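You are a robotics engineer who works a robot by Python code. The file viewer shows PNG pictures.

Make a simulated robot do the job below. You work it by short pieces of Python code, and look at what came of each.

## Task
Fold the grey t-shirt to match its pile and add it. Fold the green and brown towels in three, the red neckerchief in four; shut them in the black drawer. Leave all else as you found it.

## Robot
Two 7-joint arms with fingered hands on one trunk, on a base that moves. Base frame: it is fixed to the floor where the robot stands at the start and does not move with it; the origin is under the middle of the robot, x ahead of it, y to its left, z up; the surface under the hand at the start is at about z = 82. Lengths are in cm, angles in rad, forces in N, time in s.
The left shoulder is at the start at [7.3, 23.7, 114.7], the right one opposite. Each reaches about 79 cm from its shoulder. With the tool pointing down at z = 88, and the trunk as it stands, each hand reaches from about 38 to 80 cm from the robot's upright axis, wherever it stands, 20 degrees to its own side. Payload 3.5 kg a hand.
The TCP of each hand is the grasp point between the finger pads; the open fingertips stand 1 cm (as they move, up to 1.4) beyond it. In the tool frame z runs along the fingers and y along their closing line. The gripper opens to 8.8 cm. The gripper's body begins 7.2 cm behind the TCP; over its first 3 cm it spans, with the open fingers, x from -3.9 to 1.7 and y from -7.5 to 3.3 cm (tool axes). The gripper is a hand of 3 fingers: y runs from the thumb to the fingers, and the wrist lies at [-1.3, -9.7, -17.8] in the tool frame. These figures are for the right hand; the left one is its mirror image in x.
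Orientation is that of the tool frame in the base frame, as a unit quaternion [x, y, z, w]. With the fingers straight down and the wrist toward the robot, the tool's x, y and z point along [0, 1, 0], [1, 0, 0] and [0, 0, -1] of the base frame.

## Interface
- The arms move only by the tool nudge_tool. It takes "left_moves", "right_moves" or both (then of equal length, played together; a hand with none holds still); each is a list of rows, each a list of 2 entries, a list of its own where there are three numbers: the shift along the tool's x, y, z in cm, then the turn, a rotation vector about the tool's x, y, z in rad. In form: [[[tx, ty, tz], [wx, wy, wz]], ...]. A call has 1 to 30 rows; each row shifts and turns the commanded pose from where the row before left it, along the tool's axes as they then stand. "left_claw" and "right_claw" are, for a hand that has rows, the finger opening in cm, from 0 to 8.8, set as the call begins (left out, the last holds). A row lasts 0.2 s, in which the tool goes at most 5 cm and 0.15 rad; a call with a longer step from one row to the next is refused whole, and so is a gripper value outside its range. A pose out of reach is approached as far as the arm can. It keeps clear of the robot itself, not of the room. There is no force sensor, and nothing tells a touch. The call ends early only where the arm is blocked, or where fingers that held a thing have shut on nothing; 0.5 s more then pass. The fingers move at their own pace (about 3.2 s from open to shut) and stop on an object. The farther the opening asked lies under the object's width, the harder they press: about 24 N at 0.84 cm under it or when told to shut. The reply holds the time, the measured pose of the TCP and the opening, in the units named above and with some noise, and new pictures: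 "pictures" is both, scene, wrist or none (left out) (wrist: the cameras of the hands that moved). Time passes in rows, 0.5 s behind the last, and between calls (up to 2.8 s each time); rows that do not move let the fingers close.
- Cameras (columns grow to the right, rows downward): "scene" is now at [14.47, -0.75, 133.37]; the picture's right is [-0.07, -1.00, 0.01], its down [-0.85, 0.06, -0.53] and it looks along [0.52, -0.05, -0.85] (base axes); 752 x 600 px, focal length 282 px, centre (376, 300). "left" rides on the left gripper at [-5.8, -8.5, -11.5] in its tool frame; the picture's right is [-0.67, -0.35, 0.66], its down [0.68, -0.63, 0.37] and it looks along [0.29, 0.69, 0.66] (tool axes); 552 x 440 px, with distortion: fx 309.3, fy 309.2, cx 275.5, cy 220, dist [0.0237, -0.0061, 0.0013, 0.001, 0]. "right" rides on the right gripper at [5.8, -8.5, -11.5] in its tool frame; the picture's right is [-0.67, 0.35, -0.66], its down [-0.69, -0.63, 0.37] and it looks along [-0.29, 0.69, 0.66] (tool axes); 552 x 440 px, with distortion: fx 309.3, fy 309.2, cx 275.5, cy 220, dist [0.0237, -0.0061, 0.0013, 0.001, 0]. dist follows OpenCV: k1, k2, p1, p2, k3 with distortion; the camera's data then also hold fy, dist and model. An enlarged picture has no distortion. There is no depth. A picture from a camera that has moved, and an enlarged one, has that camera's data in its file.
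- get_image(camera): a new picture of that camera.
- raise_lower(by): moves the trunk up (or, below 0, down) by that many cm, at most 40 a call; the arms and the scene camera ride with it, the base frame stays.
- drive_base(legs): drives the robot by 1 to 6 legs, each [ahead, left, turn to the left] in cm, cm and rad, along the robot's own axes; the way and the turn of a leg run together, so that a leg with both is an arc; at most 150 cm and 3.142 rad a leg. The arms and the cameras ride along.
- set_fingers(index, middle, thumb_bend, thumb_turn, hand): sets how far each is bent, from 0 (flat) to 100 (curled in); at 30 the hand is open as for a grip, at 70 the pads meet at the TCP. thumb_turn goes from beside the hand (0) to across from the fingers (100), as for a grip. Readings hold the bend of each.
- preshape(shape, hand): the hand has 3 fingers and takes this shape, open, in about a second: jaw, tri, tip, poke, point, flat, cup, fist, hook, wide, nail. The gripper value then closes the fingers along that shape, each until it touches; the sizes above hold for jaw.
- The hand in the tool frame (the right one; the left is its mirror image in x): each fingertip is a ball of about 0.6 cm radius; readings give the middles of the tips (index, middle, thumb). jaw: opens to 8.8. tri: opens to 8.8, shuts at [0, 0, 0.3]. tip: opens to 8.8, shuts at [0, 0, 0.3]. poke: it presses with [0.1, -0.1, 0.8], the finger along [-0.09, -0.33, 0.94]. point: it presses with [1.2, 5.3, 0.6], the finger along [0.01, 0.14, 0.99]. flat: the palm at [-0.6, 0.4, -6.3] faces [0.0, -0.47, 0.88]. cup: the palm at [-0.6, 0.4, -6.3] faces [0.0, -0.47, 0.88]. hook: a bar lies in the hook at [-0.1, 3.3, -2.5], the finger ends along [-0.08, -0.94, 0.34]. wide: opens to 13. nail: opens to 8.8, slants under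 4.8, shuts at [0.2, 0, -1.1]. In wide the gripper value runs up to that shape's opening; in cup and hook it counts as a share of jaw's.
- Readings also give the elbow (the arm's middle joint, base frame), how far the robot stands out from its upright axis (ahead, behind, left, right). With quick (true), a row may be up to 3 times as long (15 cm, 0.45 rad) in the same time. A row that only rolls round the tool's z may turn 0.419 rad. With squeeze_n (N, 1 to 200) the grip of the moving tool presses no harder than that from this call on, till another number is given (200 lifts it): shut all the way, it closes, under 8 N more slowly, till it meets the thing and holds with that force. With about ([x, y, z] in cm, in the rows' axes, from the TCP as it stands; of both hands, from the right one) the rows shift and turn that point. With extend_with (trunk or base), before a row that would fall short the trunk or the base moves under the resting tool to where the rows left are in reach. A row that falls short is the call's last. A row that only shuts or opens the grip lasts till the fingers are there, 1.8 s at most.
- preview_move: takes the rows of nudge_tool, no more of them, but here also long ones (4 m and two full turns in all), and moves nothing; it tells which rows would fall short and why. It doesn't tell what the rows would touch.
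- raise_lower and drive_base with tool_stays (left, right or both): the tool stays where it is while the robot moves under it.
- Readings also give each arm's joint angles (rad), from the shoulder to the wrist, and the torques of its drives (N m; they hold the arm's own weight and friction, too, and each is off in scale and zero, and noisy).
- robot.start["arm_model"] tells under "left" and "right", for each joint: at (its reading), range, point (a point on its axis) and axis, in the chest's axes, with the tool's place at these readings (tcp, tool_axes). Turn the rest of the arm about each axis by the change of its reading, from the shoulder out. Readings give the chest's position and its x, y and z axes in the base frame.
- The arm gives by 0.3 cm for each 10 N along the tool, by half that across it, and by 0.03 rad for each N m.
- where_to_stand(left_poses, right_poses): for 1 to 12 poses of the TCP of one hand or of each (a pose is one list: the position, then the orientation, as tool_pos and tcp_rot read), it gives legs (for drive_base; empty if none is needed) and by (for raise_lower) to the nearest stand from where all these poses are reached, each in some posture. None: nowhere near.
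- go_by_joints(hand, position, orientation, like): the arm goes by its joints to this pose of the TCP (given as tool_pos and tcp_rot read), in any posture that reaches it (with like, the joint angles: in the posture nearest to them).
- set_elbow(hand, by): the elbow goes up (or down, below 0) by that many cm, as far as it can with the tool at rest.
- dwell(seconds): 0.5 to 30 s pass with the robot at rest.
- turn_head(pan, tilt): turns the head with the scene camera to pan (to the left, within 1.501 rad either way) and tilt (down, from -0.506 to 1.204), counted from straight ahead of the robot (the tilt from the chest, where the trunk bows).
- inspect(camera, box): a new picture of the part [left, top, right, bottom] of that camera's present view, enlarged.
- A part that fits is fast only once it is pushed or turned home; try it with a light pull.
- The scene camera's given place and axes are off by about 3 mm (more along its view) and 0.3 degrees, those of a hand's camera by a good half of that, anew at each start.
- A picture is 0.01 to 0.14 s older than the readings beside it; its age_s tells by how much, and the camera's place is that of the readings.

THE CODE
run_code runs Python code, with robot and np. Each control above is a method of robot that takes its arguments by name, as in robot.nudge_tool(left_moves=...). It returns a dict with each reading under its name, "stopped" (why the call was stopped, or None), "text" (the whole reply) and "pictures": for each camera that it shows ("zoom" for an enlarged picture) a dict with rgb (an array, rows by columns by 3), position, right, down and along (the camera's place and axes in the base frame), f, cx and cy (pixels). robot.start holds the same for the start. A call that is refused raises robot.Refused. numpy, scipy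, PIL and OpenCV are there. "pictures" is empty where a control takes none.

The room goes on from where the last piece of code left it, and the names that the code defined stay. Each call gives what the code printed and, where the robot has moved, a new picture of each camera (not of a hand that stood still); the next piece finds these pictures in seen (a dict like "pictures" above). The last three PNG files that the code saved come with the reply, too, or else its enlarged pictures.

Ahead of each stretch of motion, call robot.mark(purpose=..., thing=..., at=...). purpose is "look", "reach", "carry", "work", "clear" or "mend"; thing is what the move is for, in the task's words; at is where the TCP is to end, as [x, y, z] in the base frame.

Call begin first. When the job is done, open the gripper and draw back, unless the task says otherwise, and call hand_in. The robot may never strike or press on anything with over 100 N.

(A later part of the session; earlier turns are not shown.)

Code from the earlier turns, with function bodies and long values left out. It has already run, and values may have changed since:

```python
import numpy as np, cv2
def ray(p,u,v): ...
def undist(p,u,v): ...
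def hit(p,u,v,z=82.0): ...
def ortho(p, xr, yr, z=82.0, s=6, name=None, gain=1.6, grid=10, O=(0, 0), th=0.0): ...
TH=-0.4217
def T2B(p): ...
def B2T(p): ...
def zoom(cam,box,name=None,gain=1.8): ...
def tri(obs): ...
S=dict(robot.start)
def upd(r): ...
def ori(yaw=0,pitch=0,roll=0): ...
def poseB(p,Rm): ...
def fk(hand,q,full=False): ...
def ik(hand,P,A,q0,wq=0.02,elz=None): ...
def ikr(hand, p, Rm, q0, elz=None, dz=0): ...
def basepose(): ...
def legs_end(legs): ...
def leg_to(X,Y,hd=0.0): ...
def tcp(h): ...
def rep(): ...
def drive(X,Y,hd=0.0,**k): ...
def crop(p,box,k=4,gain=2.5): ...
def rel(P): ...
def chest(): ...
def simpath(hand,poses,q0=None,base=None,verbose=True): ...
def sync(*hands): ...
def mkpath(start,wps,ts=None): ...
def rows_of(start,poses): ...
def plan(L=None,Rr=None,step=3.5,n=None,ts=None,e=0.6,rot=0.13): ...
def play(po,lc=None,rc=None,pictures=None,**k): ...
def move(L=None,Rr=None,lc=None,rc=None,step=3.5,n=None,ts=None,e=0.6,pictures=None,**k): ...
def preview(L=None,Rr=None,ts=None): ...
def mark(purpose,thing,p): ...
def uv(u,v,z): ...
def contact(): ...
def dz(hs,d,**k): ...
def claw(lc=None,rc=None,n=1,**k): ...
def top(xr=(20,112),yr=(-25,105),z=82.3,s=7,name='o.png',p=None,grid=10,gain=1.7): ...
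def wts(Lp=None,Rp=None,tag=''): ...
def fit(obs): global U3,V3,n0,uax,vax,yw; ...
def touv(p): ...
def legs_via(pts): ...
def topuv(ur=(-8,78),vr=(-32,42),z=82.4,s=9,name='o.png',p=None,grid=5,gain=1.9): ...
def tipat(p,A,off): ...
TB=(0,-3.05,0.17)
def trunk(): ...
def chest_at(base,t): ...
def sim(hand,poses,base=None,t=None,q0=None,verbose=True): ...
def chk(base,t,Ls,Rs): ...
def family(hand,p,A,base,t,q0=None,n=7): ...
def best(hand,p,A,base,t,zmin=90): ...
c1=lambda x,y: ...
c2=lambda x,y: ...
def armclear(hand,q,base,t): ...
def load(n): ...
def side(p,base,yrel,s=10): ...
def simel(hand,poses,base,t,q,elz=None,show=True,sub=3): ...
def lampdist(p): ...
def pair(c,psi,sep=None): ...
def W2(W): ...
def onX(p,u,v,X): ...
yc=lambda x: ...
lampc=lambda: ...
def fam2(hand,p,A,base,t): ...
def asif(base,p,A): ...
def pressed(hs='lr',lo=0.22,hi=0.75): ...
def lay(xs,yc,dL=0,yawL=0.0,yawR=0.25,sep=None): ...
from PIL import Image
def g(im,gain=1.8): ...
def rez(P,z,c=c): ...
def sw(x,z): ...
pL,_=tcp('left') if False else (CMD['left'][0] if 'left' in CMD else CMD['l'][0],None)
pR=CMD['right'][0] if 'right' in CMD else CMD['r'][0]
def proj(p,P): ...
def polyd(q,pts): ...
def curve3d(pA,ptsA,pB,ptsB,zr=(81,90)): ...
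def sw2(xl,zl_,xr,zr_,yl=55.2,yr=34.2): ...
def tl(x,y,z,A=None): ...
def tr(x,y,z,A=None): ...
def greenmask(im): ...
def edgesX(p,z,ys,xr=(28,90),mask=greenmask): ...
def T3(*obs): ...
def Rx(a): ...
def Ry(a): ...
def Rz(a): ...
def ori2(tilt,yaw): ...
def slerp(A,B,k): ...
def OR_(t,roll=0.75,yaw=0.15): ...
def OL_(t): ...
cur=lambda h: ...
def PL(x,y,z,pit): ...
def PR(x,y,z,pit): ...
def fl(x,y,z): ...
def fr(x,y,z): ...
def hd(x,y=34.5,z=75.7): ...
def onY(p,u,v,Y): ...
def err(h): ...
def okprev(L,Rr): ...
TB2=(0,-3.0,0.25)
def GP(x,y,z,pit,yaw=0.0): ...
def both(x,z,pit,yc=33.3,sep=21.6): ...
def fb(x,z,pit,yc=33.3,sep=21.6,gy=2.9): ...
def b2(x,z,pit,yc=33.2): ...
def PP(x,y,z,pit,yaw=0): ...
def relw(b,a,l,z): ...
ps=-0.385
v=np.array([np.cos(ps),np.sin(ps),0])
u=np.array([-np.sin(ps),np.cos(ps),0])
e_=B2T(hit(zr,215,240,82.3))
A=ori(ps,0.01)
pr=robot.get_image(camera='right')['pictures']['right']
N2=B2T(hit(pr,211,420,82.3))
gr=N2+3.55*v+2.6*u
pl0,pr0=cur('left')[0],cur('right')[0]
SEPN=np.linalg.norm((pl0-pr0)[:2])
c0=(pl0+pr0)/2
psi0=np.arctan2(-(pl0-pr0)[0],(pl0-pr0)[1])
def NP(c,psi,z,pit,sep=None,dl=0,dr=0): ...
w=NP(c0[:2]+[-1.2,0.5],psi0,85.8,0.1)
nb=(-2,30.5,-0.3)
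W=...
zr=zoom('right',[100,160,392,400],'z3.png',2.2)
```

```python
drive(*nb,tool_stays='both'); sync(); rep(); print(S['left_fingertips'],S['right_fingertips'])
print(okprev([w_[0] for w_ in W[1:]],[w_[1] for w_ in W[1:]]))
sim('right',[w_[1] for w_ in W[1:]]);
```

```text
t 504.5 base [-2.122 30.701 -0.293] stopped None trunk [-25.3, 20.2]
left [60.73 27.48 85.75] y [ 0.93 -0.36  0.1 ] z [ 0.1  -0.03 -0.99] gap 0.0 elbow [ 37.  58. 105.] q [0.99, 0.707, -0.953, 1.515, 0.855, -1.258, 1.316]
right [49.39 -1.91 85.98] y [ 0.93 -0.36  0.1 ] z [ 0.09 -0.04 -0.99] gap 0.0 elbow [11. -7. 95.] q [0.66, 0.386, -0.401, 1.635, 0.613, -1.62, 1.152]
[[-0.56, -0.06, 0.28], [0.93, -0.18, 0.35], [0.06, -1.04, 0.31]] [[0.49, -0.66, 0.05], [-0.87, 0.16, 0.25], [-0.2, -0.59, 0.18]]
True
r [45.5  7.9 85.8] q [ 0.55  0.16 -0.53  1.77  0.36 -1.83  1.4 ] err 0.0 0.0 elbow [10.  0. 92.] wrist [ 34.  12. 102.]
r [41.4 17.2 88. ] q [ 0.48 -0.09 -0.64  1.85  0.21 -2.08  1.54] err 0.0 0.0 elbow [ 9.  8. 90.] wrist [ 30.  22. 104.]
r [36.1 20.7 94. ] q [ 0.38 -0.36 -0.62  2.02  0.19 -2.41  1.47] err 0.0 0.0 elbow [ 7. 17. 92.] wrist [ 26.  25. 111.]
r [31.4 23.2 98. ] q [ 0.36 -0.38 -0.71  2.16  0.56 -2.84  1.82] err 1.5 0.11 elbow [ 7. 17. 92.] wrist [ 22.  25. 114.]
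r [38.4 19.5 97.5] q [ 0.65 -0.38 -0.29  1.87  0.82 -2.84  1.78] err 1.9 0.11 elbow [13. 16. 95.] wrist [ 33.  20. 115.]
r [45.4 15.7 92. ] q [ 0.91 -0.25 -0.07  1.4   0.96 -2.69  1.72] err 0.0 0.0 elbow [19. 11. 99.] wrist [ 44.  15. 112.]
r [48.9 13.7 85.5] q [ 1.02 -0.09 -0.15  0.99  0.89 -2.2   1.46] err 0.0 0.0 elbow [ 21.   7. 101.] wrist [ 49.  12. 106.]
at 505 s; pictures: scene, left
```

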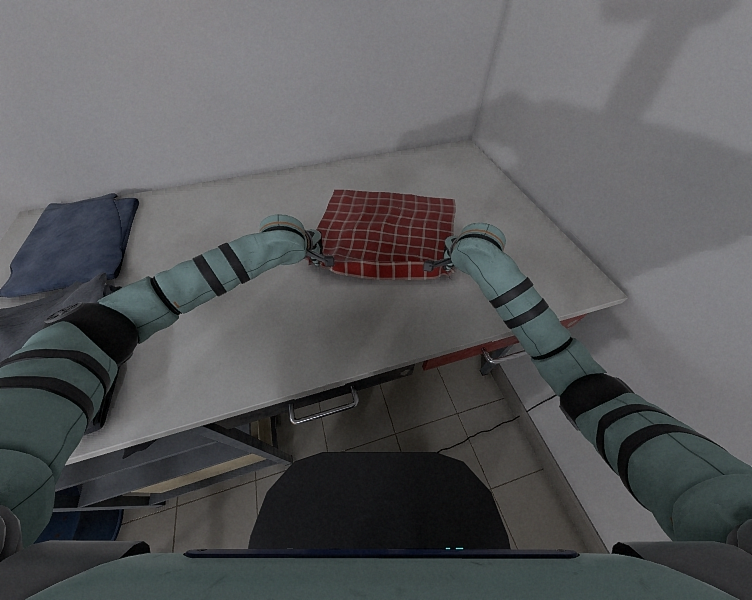

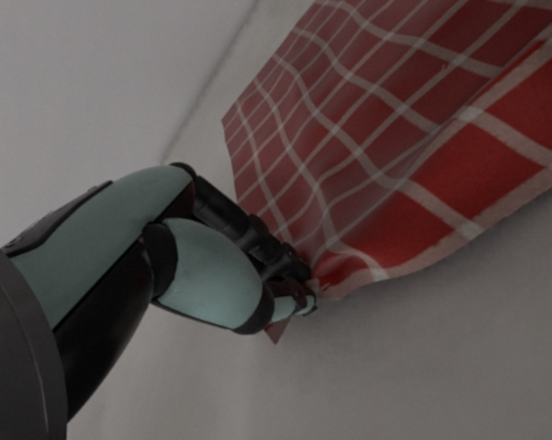

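```python
r=robot.set_elbow(hand='right',by=13); upd(r)
W=[NP((54,16),-0.42,87.5,0.15),NP((52,23),-0.47,87.8,0.15),NP((48.5,31.3),-0.5,89.5,0.15),NP((43.7,34.5),-0.5,94.5,0.05),NP((40,36.5),-0.5,97.5,-0.05)]
if okprev([w_[0] for w_ in W],[w_[1] for w_ in W]):
    move([w_[0] for w_ in W],[w_[1] for w_ in W],step=2.0); rep(); print(S['left_fingertips'],S['right_fingertips'])
    p=top((25,90),(-10,65),82.3,10,'o.png',None,5)
```

```text
t 515.1 base [-2.109 30.696 -0.293] stopped None trunk [-25.3, 20.2]
left [47.49 50.32 97.51] y [ 0.88 -0.48 -0.05] z [-0.04  0.02 -1.  ] gap 0.0 elbow [ 24.  78. 123.] q [0.73, 1.758, -0.773, 2.264, 1.457, -0.963, 1.028]
right [32.28 22.59 97.45] y [ 0.88 -0.47 -0.05] z [-0.04  0.02 -1.  ] gap 0.0 elbow [ 26.  -2. 123.] q [1.791, 0.464, -1.504, 2.168, 1.845, -2.115, 3.021]
[[-0.56, -0.06, 0.28], [0.93, -0.18, 0.35], [0.15, -1.06, 0.34]] [[0.49, -0.58, -0.03], [-0.89, 0.31, 0.38], [-0.25, -0.32, 0.1]]
at 515 s; pictures: scene, right, left, o.png
```

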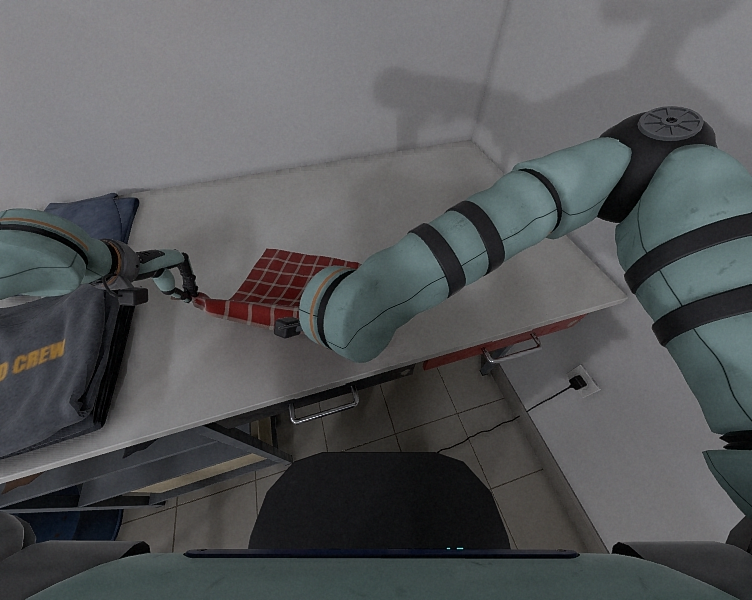

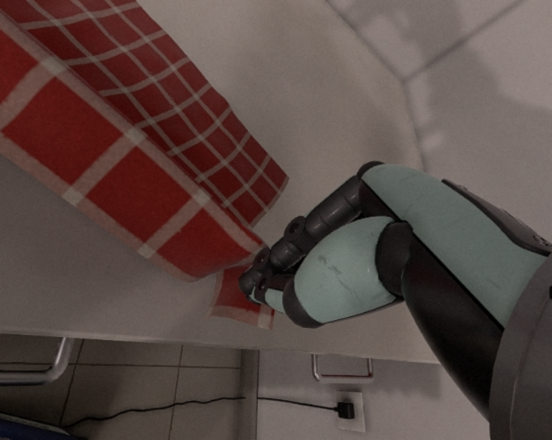

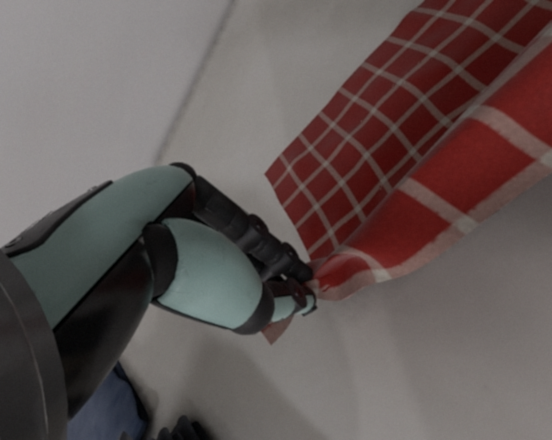

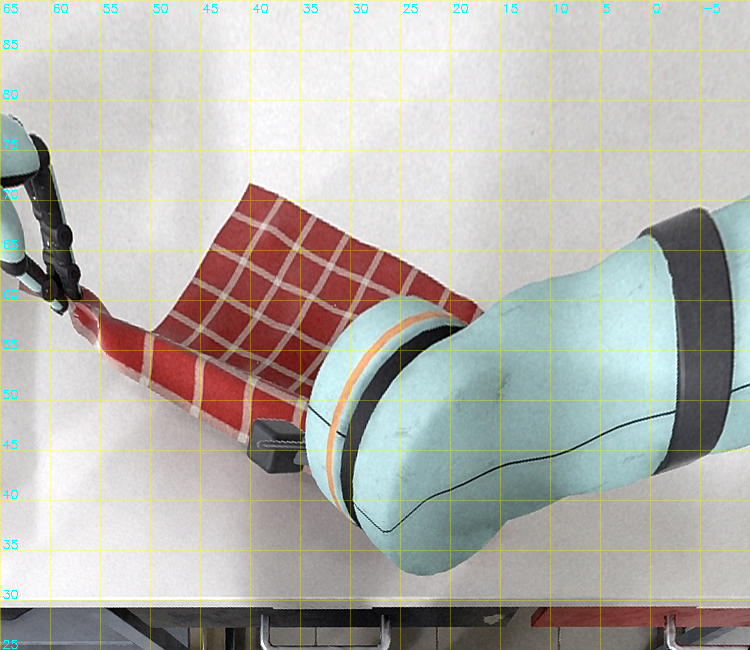

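```python
rep()
```

```text
t 515.1 base [-2.109 30.696 -0.293] stopped None trunk [-25.3, 20.2]
left [47.49 50.32 97.51] y [ 0.88 -0.48 -0.05] z [-0.04  0.02 -1.  ] gap 0.0 elbow [ 24.  78. 123.] q [0.73, 1.758, -0.773, 2.264, 1.457, -0.963, 1.028]
right [32.28 22.59 97.45] y [ 0.88 -0.47 -0.05] z [-0.04  0.02 -1.  ] gap 0.0 elbow [ 26.  -2. 123.] q [1.791, 0.464, -1.504, 2.168, 1.845, -2.115, 3.021]
at 515 s; pictures: none, as the robot has not moved
```

```python
p=top((25,90),(-10,65),82.2,10,'o.png',None,5)
for c in('left','right'):
    q=robot.get_image(camera=c)['pictures'][c]; globals()['p'+c[0].upper()]=q
    Image.fromarray(np.clip(q['rgb'].astype(float)*1.5,0,255).astype(np.uint8)).resize((1104,880),Image.BICUBIC).save(c+'.png')
contact()
print(TB,TB2)
```

```text
left dz [-0.07 -0.03  0.01] z 97.51 gap 0.0 tips [[-0.56, -0.06, 0.28], [0.93, -0.18, 0.35], [0.15, -1.06, 0.34]] tq [8.47, 7.24, 6.09, -1.11, -0.08, 0.18, -0.01]
right dz [-0.16 -0.06 -0.05] z 97.45 gap 0.0 tips [[0.49, -0.58, -0.03], [-0.89, 0.31, 0.38], [-0.25, -0.32, 0.1]] tq [15.33, 2.29, 7.38, -0.39, -0.06, -0.36, -0.01]
(0, -3.05, 0.17) (0, -3.0, 0.25)
at 519 s; pictures: o.png, left.png, right.png
```

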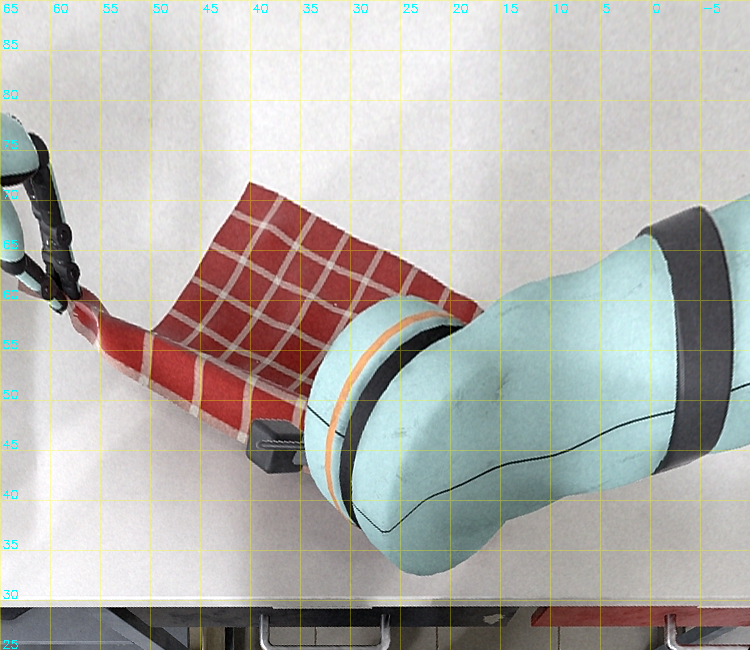

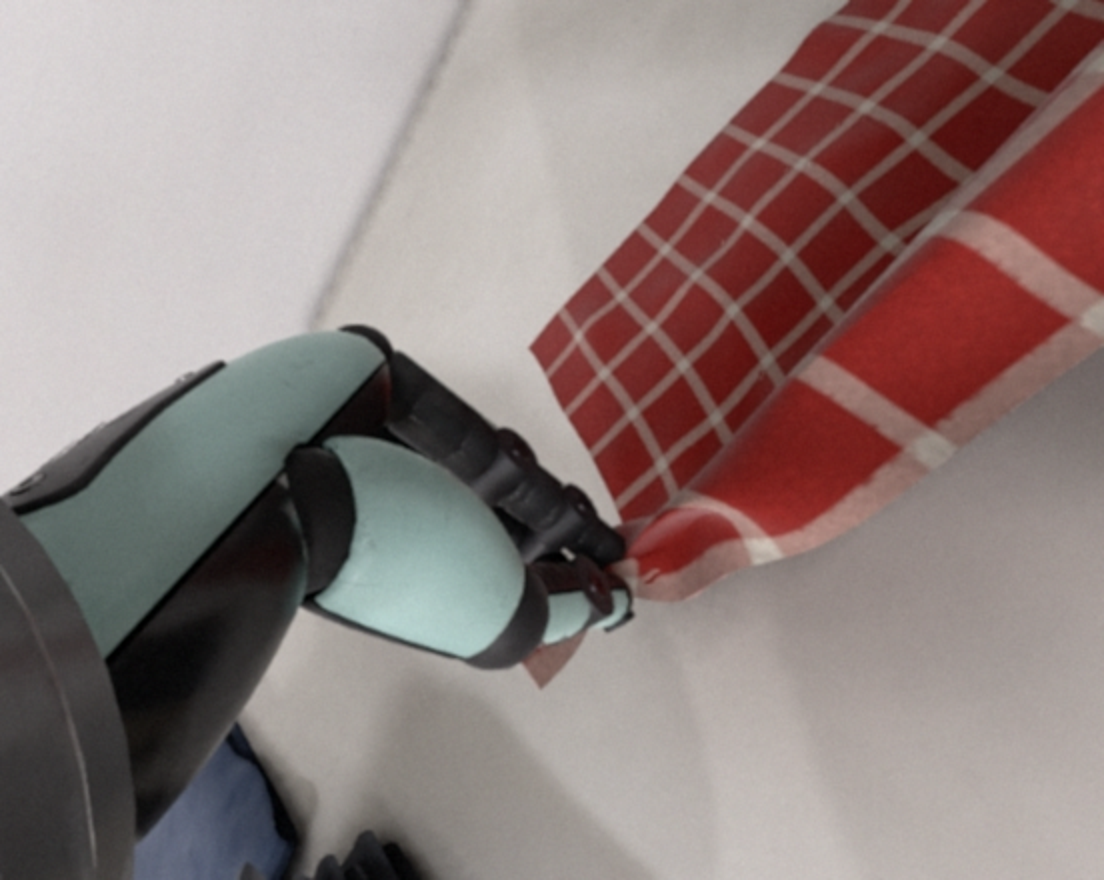

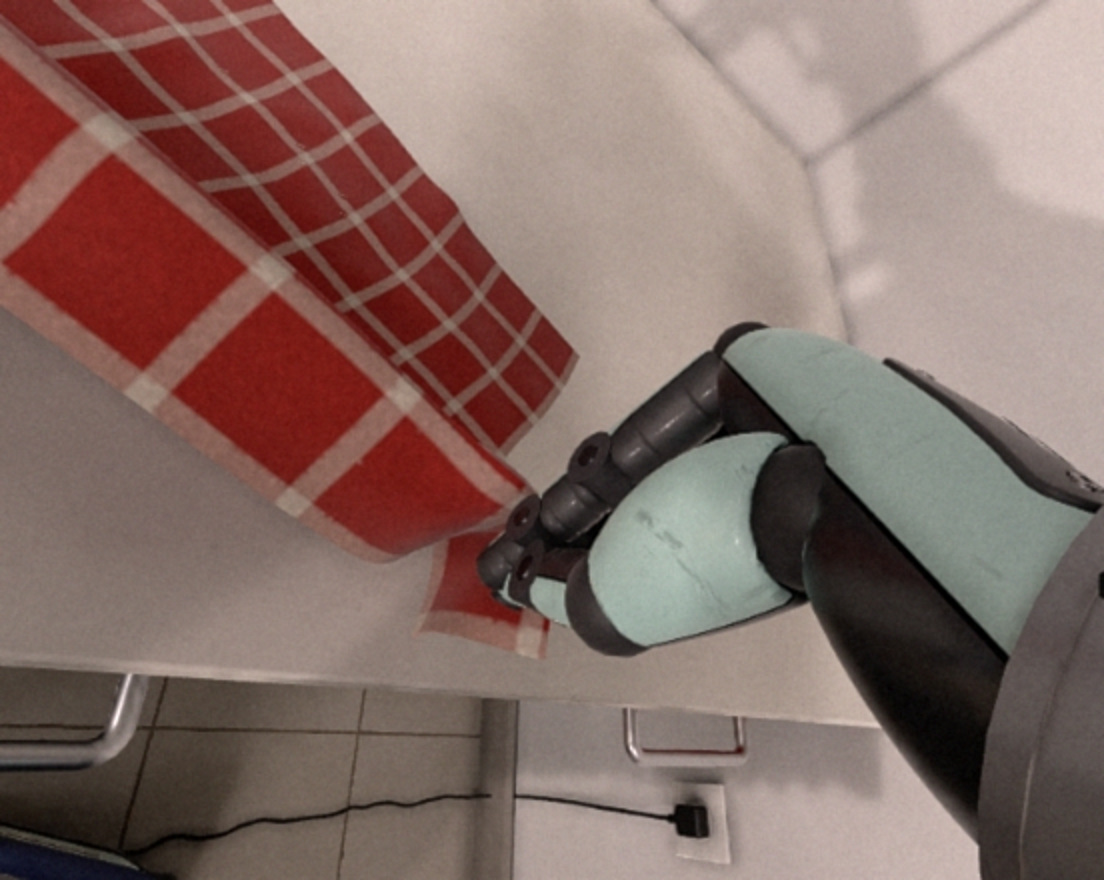

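```python
N4=B2T(hit(pL,265,174,82.2)); N3=B2T(hit(pR,289,178,82.2))
print(N4,N3,np.linalg.norm(N4-N3),(N4+N3)/2, np.arctan2(*(N4-N3)[[1,0]])-np.pi/2)
for uv in [(310,262),(297,229),(282,205)]: print('L side',B2T(hit(pL,*uv,82.2)).round(1))
for uv in [(252,227),(272,207),(283,191)]: print('R side',B2T(hit(pR,*uv,82.2)).round(1))
for uv in [(422,2),(388,38),(340,90),(300,134)]: print('far L',B2T(hit(pL,*uv,82.2)).round(1))
for uv in [(137,2),(167,33),(211,83),(249,131)]: print('far R',B2T(hit(pR,*uv,82.2)).round(1))
```

```text
[71.70382941 40.8412425  82.2       ] [53.19680257  6.94282869 82.2       ] 38.62139951781271 [62.45031599 23.8920356  82.2       ] -0.49973275760184643
L side [58.3 49.4 82.2]
L side [61.9 46.6 82.2]
L side [65.9 44.4 82.2]
R side [43.6 12.8 82.2]
R side [47.4  9.9 82.2]
R side [50.6  8.1 82.2]
far L [58.7 16.9 82.2]
far L [61.2 21.1 82.2]
far L [65.  27.8 82.2]
far L [68.5 34.3 82.2]
far R [67.2 30.9 82.2]
far R [65.5 27.  82.2]
far R [61.9 20.5 82.2]
far R [57.6 14.2 82.2]
at 519 s; pictures: none, as the robot has not moved
```

```python
psi=-0.5; vv=np.array([np.cos(psi),np.sin(psi)]); uu=np.array([-np.sin(psi),np.cos(psi)])
FC=((N4+N3)/2)[:2]
def NS(s,z,pit,du=0,**k): return NP(FC+s*vv+du*uu,psi,z,pit,**k)
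W=[NS(-19,96.8,-0.28,du=0.2),NS(-11.3,92.3,-0.45),NS(-7.3,86.6,-0.55)]
L=[w[0] for w in W]; Rr=[w[1] for w in W]
sim('left',L); sim('right',Rr); print(okprev(L,Rr))
```

```text
l [53.4 47.  96.8] q [ 1.04  1.38 -0.93  1.86  1.77 -1.43  0.95] err 0.0 0.0 elbow [ 32.  73. 118.] wrist [ 50.  50. 117.]
l [60.1 43.2 92.3] q [ 1.19  1.01 -1.03  1.31  1.84 -1.61  0.8 ] err 0.0 0.0 elbow [ 38.  63. 114.] wrist [ 60.  45. 113.]
l [63.6 41.2 86.6] q [ 1.25  0.7  -1.06  0.76  1.82 -1.6   0.54] err 0.0 0.0 elbow [ 40.  55. 111.] wrist [ 65.  42. 107.]
r [38.3 19.3 96.8] q [ 1.56  0.57 -1.32  1.88  1.82 -1.96  2.48] err 0.0 0.0 elbow [ 24.  -7. 118.] wrist [ 34.  20. 117.]
r [45.  15.5 92.3] q [ 1.42  0.51 -1.23  1.46  1.78 -1.83  2.01] err 0.0 0.0 elbow [ 24.  -6. 114.] wrist [ 43.  15. 113.]
r [48.5 13.5 86.6] q [ 1.35  0.37 -1.2   1.07  1.74 -1.72  1.68] err 0.0 0.0 elbow [ 25.  -3. 111.] wrist [ 49.  12. 107.]
True
at 521 s; pictures: scene
```

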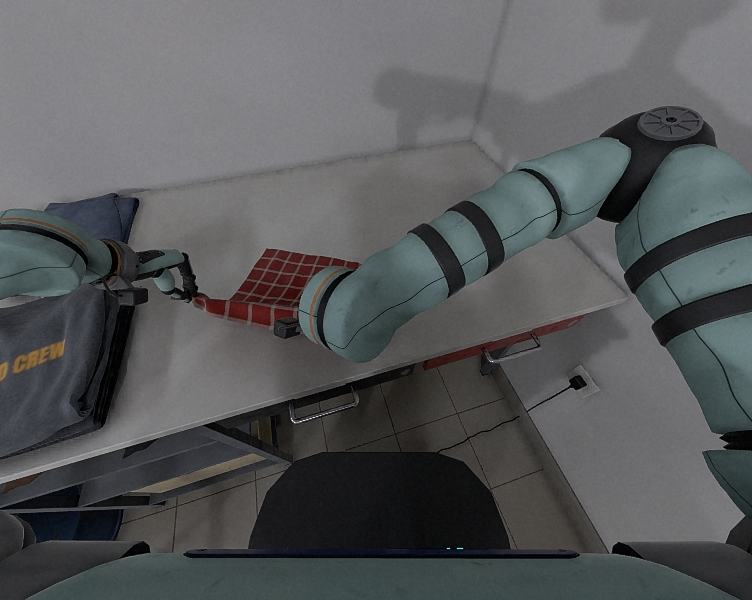

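```python
W=[NS(-19,96.8,-0.25,du=0.2),NS(-11.6,92.3,-0.4),NS(-7.5,86.8,-0.45)]
L=[w[0] for w in W]; Rr=[w[1] for w in W]
mark('work','red neckerchief',L[-1][0])
move(L,Rr,step=2.0)
contact(); rep()
def handpics(g=1.5):
    global pL,pR
    for c in('left','right'):
        q=robot.get_image(camera=c)['pictures'][c]; globals()['p'+c[0].upper()]=q
        Image.fromarray(np.clip(q['rgb'].astype(float)*g,0,255).astype(np.uint8)).resize((1104,880),Image.BICUBIC).save(c+'.png')
pS=top((25,90),(-10,65),82.6,10,'o.png',None,5); handpics()
```

```text
left dz [-0.01 -0.01 -0.  ] z 86.8 gap 0.0 tips [[-0.4, 0.07, 0.32], [0.93, -0.18, 0.35], [0.15, -1.06, 0.34]] tq [17.06, 5.41, 5.51, 0.56, 0.03, 0.08, -0.01]
right dz [-0.1  -0.16 -0.02] z 86.78 gap 0.0 tips [[0.44, -0.57, -0.07], [-0.96, 0.31, 0.53], [-0.25, -0.32, 0.1]] tq [19.35, 2.76, 7.43, 0.98, -0.06, 0.07, 0.0]
t 524.2 base [-2.105 30.687 -0.293] stopped None trunk [-25.3, 20.2]
left [63.42 41.32 86.8 ] y [ 0.79 -0.43 -0.43] z [-0.38  0.21 -0.9 ] gap 0.0 elbow [ 39.  59. 111.] q [1.178, 0.82, -0.998, 1.028, 1.724, -1.52, 0.642]
right [48.2  13.48 86.78] y [ 0.79 -0.43 -0.43] z [-0.38  0.2  -0.9 ] gap 0.0 elbow [ 24.  -5. 110.] q [1.349, 0.44, -1.218, 1.262, 1.642, -1.723, 1.826]
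at 525 s; pictures: scene, right, left, o.png, left.png, right.png
```

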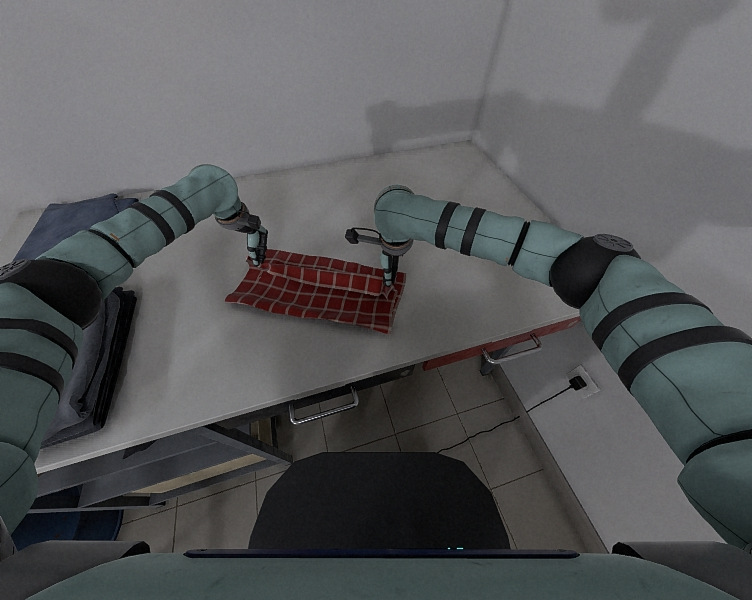

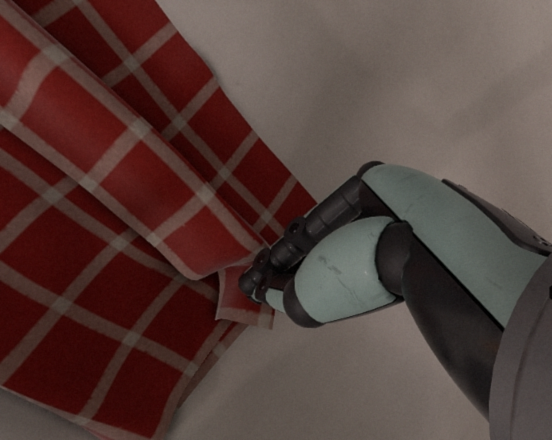

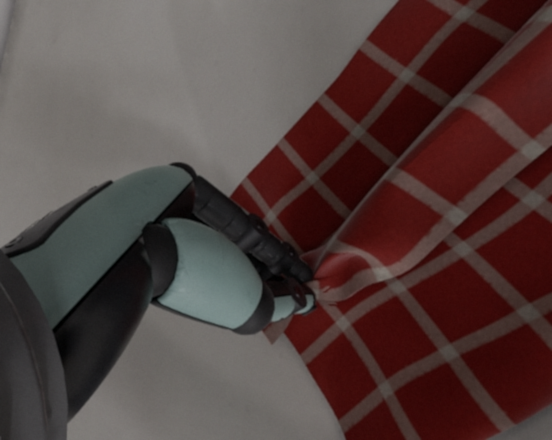

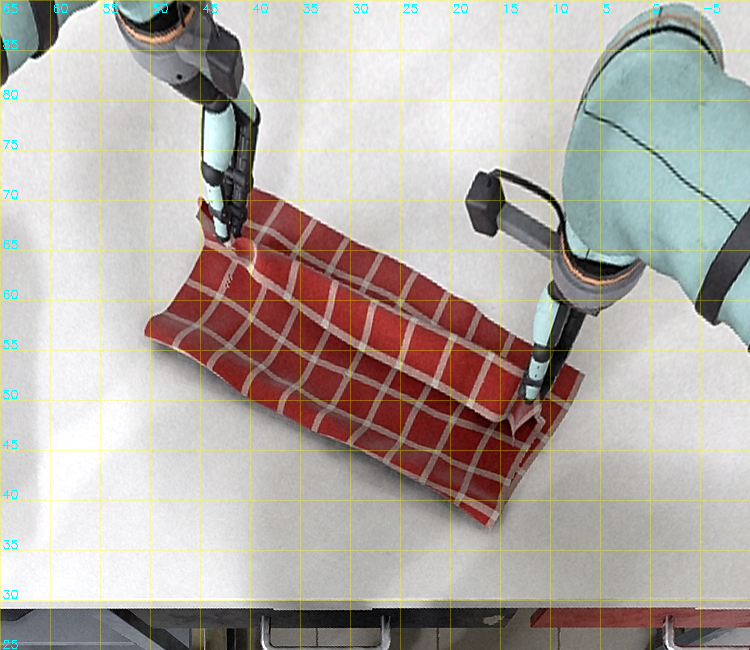

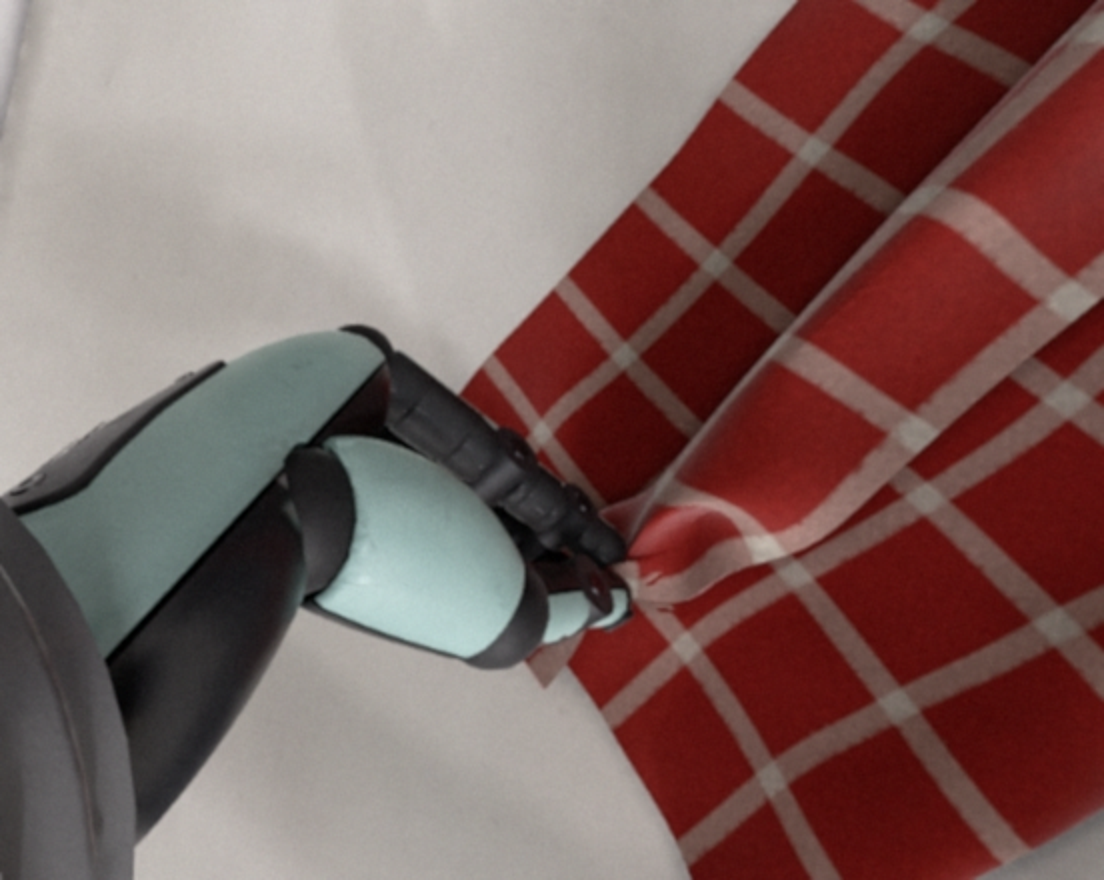

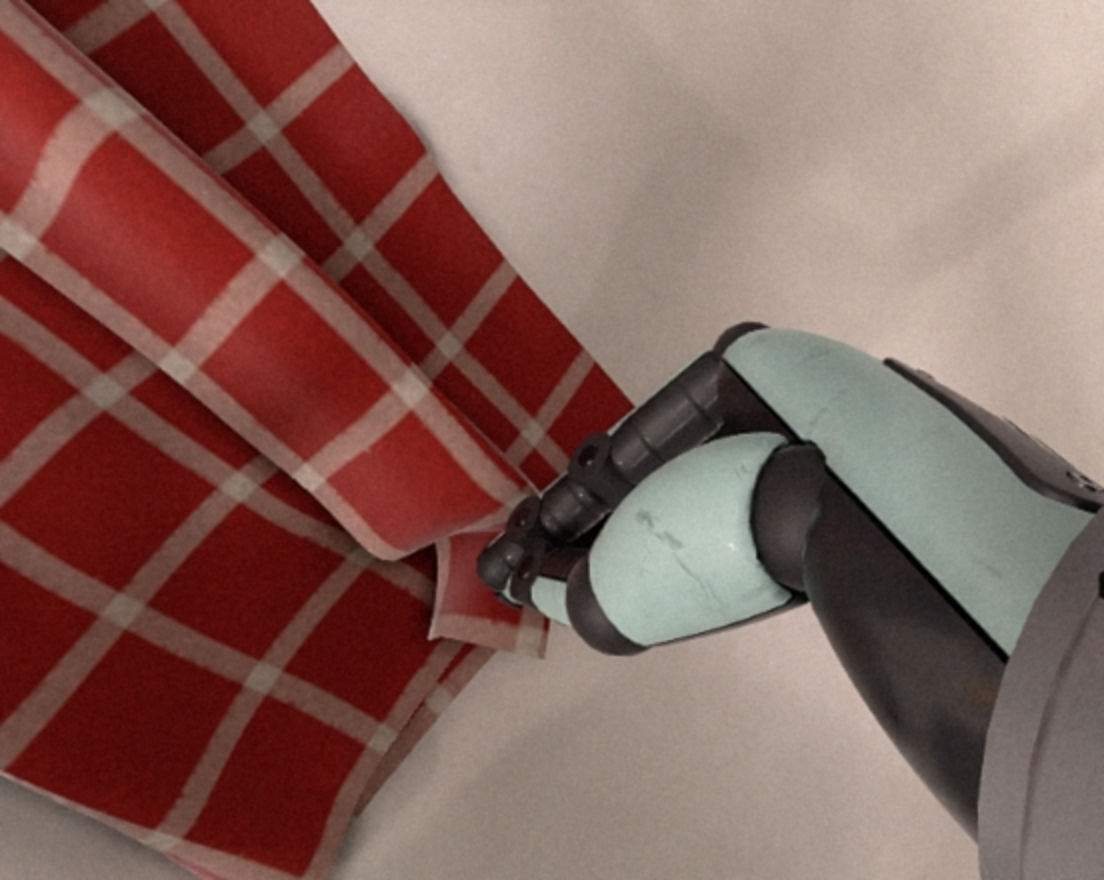

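```python
def nort(p,z=82.6,sr=(-26,6),ur=(-24,24),s=20,name='o.png',O=None,ps=None,gain=1.8,grid=5):
    O=FC if O is None else O; ps=psi if ps is None else ps
    ob=T2B([O[0],O[1],0]); return ortho(p,sr,ur,z=z,s=s,name=name,gain=gain,grid=grid,O=ob[:2],th=TH+ps)
def su(P): 
    d=np.array(P)[:2]-FC; return np.array([d@vv,d@uu]+([P[2]] if len(P)>2 else [])).round(2)
pz=zoom('scene',(210,225,420,350),'z.png')
nort(pz,83.0)
nort(pR,83.0,name='r.png',ur=(-24,5));
```

```text
at 528 s; pictures: z.png, o.png, r.png
```

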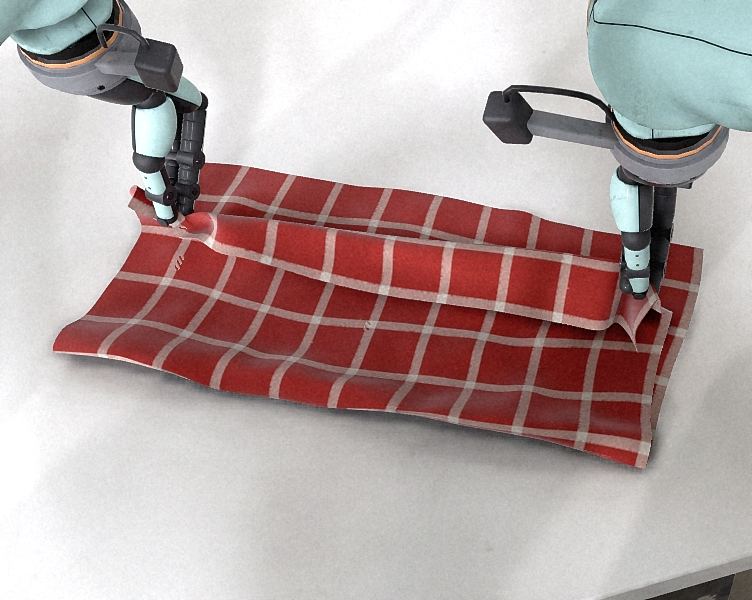

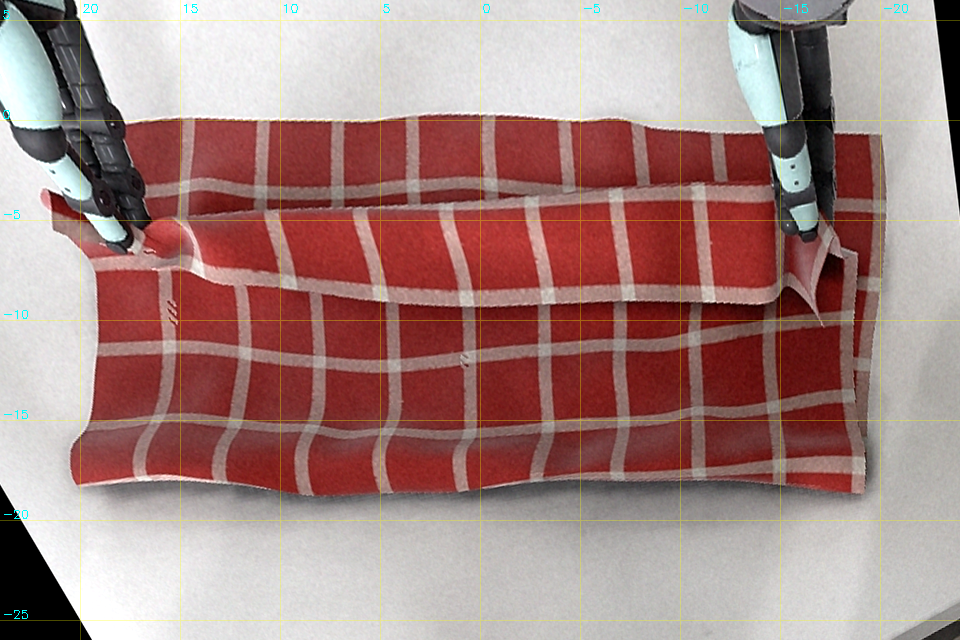

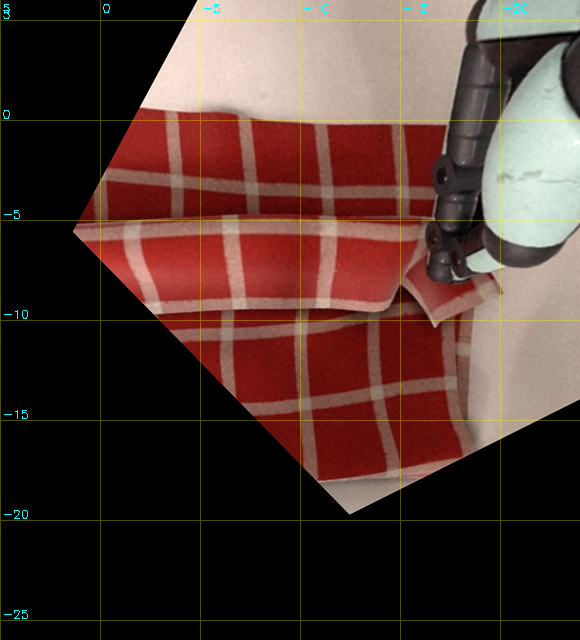

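```python
def TS(a,b): 
    r=T3(a,b); P=r[0] if isinstance(r,tuple) else r; return su(P), (np.round(r[1],2) if isinstance(r,tuple) else None)
pairs={'k1 j2':((568,258),(410,385)),'k1 j3':((507,250),(282,257)),'k1 j4':((449,245),(110,108)),'k0 j2':((557,318),(310,470)),'k0 j3':((500,308),(175,365)),
'A j3':((482,340),(105,388)),'A j2':((538,342),(240,487)),'B j2':((527,392),(125,607)),'B j1':((587,397),(262,678)),'B j0':((647,399),(382,740)),'C j1':((582,437),(165,840))}
for k,(a,b) in pairs.items(): print(k,TS((pz,*a),(pR,b[0]/2,b[1]/2)))
pairs={'k0 j9':((213,242),(765,547)),'k0 j8':((268,258),(915,433)),'k0 j7':((327,277),(1070,298)),
'Z j9':((190,234),(686,648)),'A j9':((163,281),(770,778)),'A j8':((217,293),(897,706)),'A j7':((267,310),(1058,627))}
for k,(a,b) in pairs.items(): print(k,TS((pz,*a),(pL,b[0]/2,b[1]/2)))
print(su(tcp('left')[0]),su(tcp('right')[0]))
```

```text
k1 j2 (array([ -5.95, -11.33,  85.8 ]), None)
k1 j3 (array([-6.  , -7.26, 85.8 ]), None)
k1 j4 (array([-6.41, -3.38, 86.  ]), None)
k0 j2 (array([ -8.86, -11.21,  83.  ]), None)
k0 j3 (array([-9.13, -7.37, 83.5 ]), None)
A j3 (array([-10.6 ,  -6.35,  81.5 ]), None)
A j2 (array([-10.37, -10.33,  82.  ]), None)
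B j2 (array([-14.26, -10.51,  81.9 ]), None)
B j1 (array([-13.76, -14.34,  81.7 ]), None)
B j0 (array([-13.21, -18.26,  81.8 ]), None)
C j1 (array([-17.45, -14.88,  83.  ]), None)
k0 j9 (array([-9.93, 12.02, 86.2 ]), None)
k0 j8 (array([-10.01,   8.21,  85.5 ]), None)
k0 j7 (array([-9.87,  4.19, 84.4 ]), None)
Z j9 (array([-10.26,  13.89,  87.2 ]), None)
A j9 (array([-13.43,  14.67,  86.  ]), None)
A j8 (array([-13.49,  11.44,  85.5 ]), None)
A j7 (array([-13.95,   8.11,  84.7 ]), None)
[-7.5  15.76 86.8 ] [ -7.51 -15.97  86.78]
at 528 s; pictures: none, as the robot has not moved
```

```python
W=[NS(-5.8,85.3,-0.45,dl=-0.3,dr=0.5,du=-0.4)]
L=[w[0] for w in W]; Rr=[w[1] for w in W]
assert okprev(L,Rr)
mark('work','red neckerchief',L[-1][0])
move(L,Rr,step=1.0)
mark('clear','red neckerchief',L[-1][0]+[0,0,1])
W=[NS(-4.9,85.6,-0.25,dl=-0.3,dr=0.5,du=-0.4)]
L=[w[0] for w in W]; Rr=[w[1] for w in W]
move(L,Rr,lc=4.5,rc=4.5,n=7,e=1.0)
contact()
pz=zoom('scene',(210,215,420,350),'z.png'); handpics()
```

```text
left dz [-0.   -0.08 -0.01] z 85.59 gap 4.34 tips [[-0.54, 2.91, 0.31], [0.94, 2.83, 0.29], [0.06, -2.94, 0.29]] tq [16.46, 6.01, 5.79, 0.51, 0.04, 0.23, 0.03]
right dz [-0.1  -0.07 -0.02] z 85.58 gap 4.5 tips [[0.54, 2.88, 0.38], [-0.98, 2.91, 0.3], [0.01, -2.96, 0.36]] tq [19.05, 2.62, 7.77, 0.63, -0.04, 0.01, -0.05]
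at 534 s; pictures: scene, right, left, z.png, left.png, right.png
```

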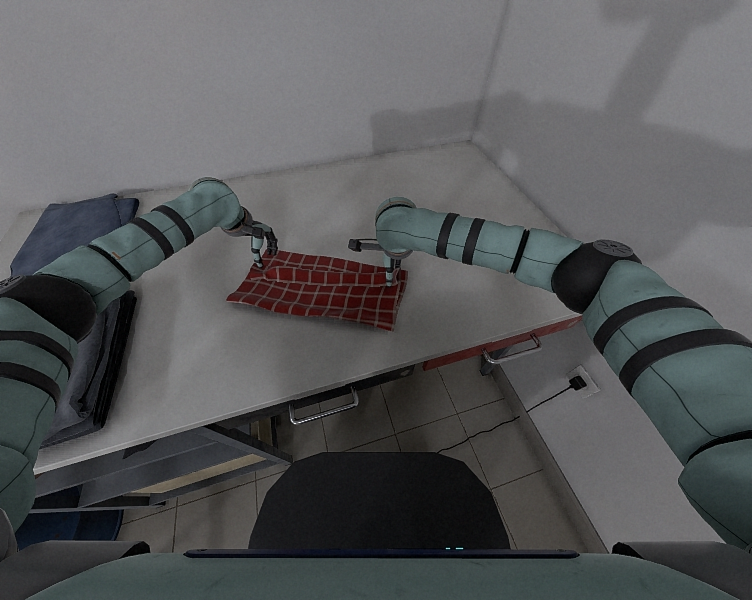

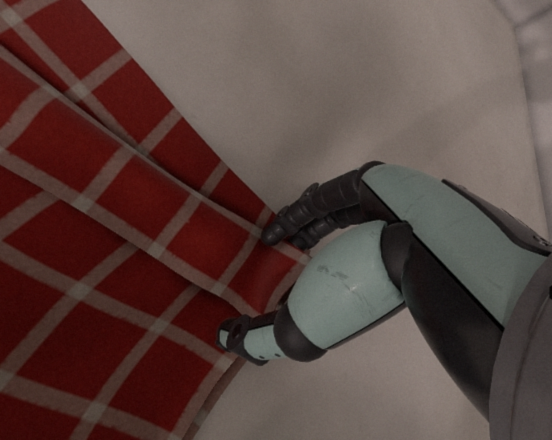

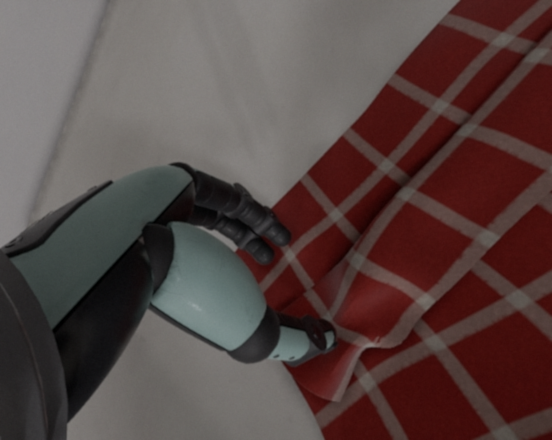

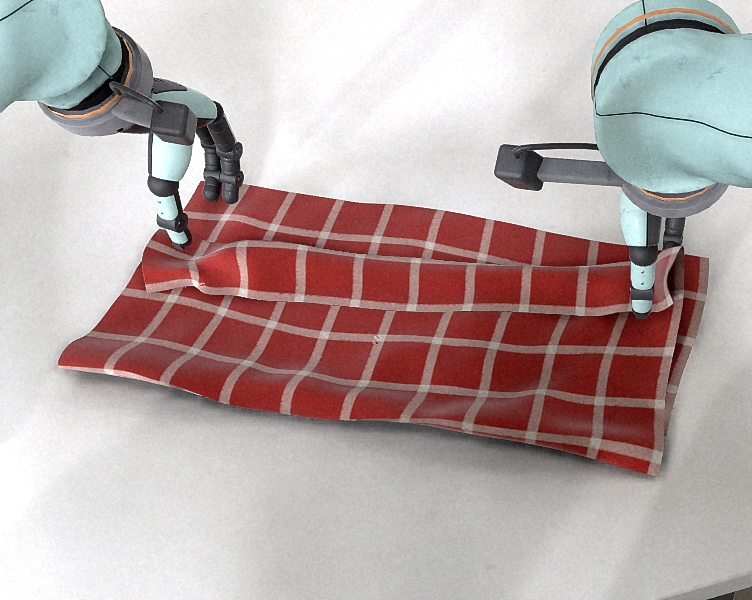

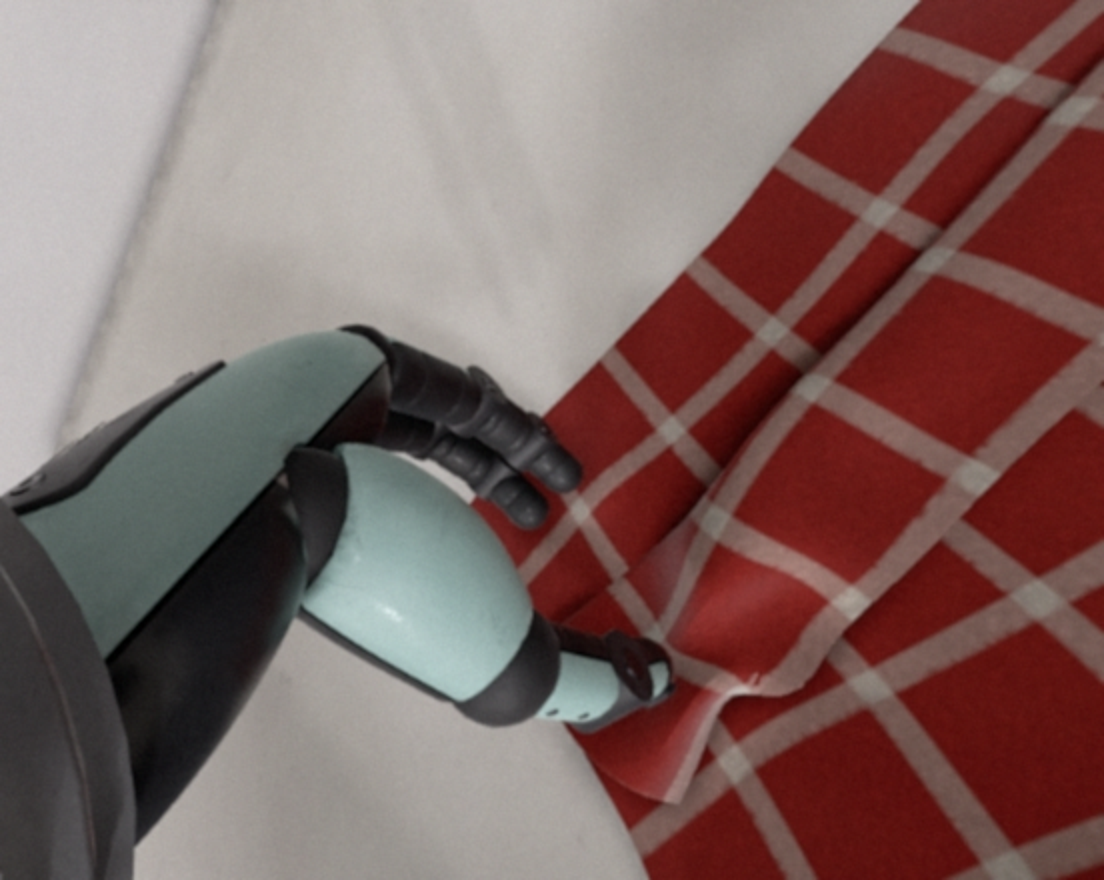

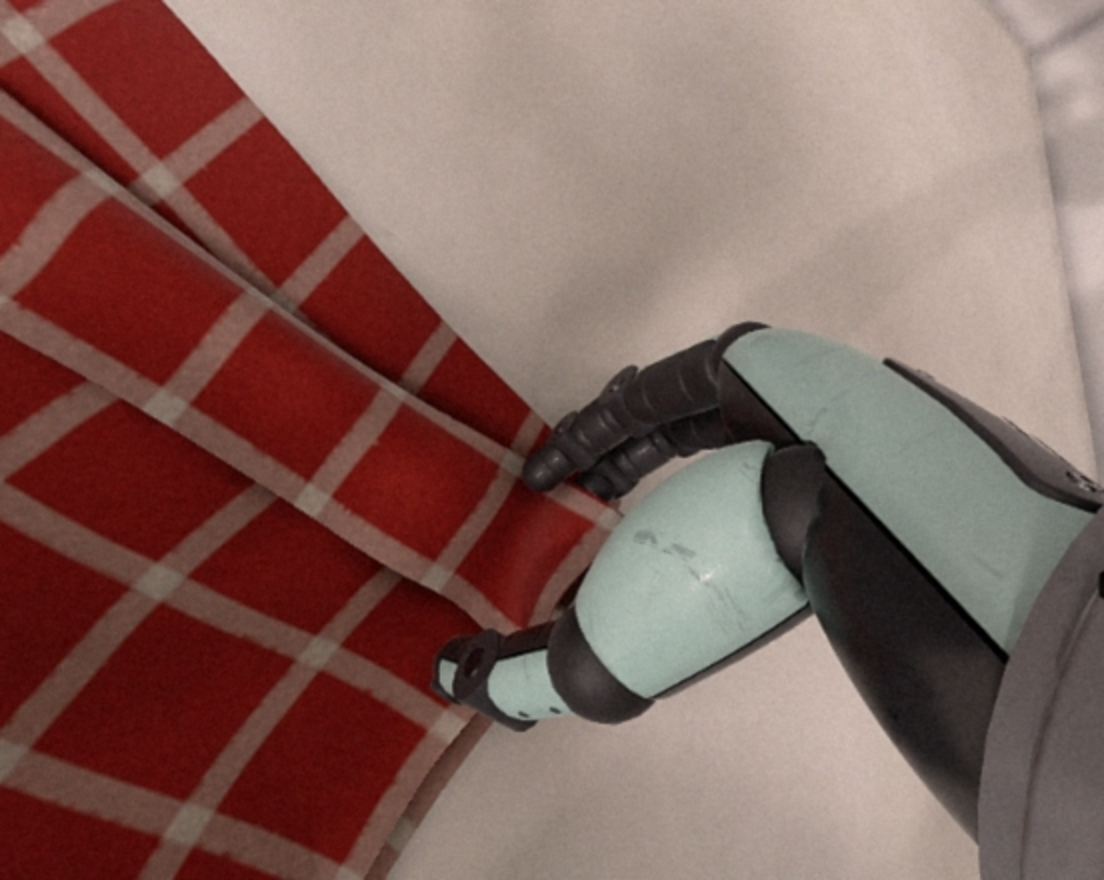

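```python
nort(pz,83.0)
pairs={'k0 j1':((583,311),(435,577)),'k0 j2':((527,306),(313,498)),'k0 j3':((470,308),(163,403)),
'k1 j2':((529,266),(397,390)),'k1 j3':((470,264),(265,297)),
'A j2':((552,348),(157,582)),'A j1':((608,348),(318,652)),'A j0':((668,351),(450,722)),'B j1':((600,400),(185,825))}
for k,(a,b) in pairs.items(): print(k,TS((pz,*a),(pR,b[0]/2,b[1]/2)))
pairs={'corner':((146,292),(677,800)),'k0 j9':((200,285),(742,688)),'k0 j8':((243,292),(850,602)),'k0 j7':((299,298),(972,477)),
'k1 j8':((241,245),(712,520)),'k1 j7':((301,247),(815,385)),'k1 j6':((360,255),(932,262)),
'A j9':((170,298),(735,762)),'A j8':((222,310),(865,688)),'A j7':((272,323),(1035,600)),'k9 j8':((274,227),(672,428)),'k9 j7':((324,233),(770,333))}
for k,(a,b) in pairs.items(): print(k,TS((pz,*a),(pL,b[0]/2,b[1]/2)))
for h in('left','right'):
    p,A=tcp(h); print(h,[su(p+A@np.array(t)) for t in S[h+'_fingertips']])
zoom('left',(260,230,460,420),'left.png'); zoom('right',(120,170,340,370),'right.png');
```

```text
k0 j1 (array([ -7.11, -13.79,  85.5 ]), None)
k0 j2 (array([ -7.32, -10.48,  85.1 ]), None)
k0 j3 (array([-6.71, -6.39, 82.2 ]), None)
k1 j2 (array([ -5.68, -10.16,  87.6 ]), None)
k1 j3 (array([-4.26, -6.08, 84.2 ]), None)
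A j2 (array([ -9.23, -10.96,  82.  ]), None)
A j1 (array([ -8.42, -14.73,  82.  ]), None)
A j0 (array([ -7.83, -18.74,  82.  ]), None)
B j1 (array([-12.62, -14.97,  81.8 ]), None)
corner (array([-10.46,  18.  ,  82.1 ]), None)
k0 j9 (array([-9.22, 14.69, 82.1 ]), None)
k0 j8 (array([-9.15, 11.42, 82.  ]), None)
k0 j7 (array([-8.51,  7.55, 81.5 ]), None)
k1 j8 (array([-5.79, 12.57, 82.9 ]), None)
k1 j7 (array([-4.79,  8.45, 82.6 ]), None)
k1 j6 (array([-4.06,  4.4 , 81.8 ]), None)
A j9 (array([-10.53,  16.25,  81.9 ]), None)
A j8 (array([-10.75,  12.48,  81.7 ]), None)
A j7 (array([-11.1 ,   8.53,  81.7 ]), None)
k9 j8 (array([-2.06, 12.22, 80.9 ]), None)
k9 j7 (array([-2.09,  8.1 , 81.1 ]), None)
left [array([-2.41, 14.77, 84.58]), array([-2.49, 16.25, 84.62]), array([-8.08, 15.36, 86.02])]
right [array([ -1.75, -15.74,  84.51]), array([ -1.7 , -17.26,  84.58]), array([ -7.41, -16.28,  85.95])]
at 534 s; pictures: o.png, left.png, right.png
```

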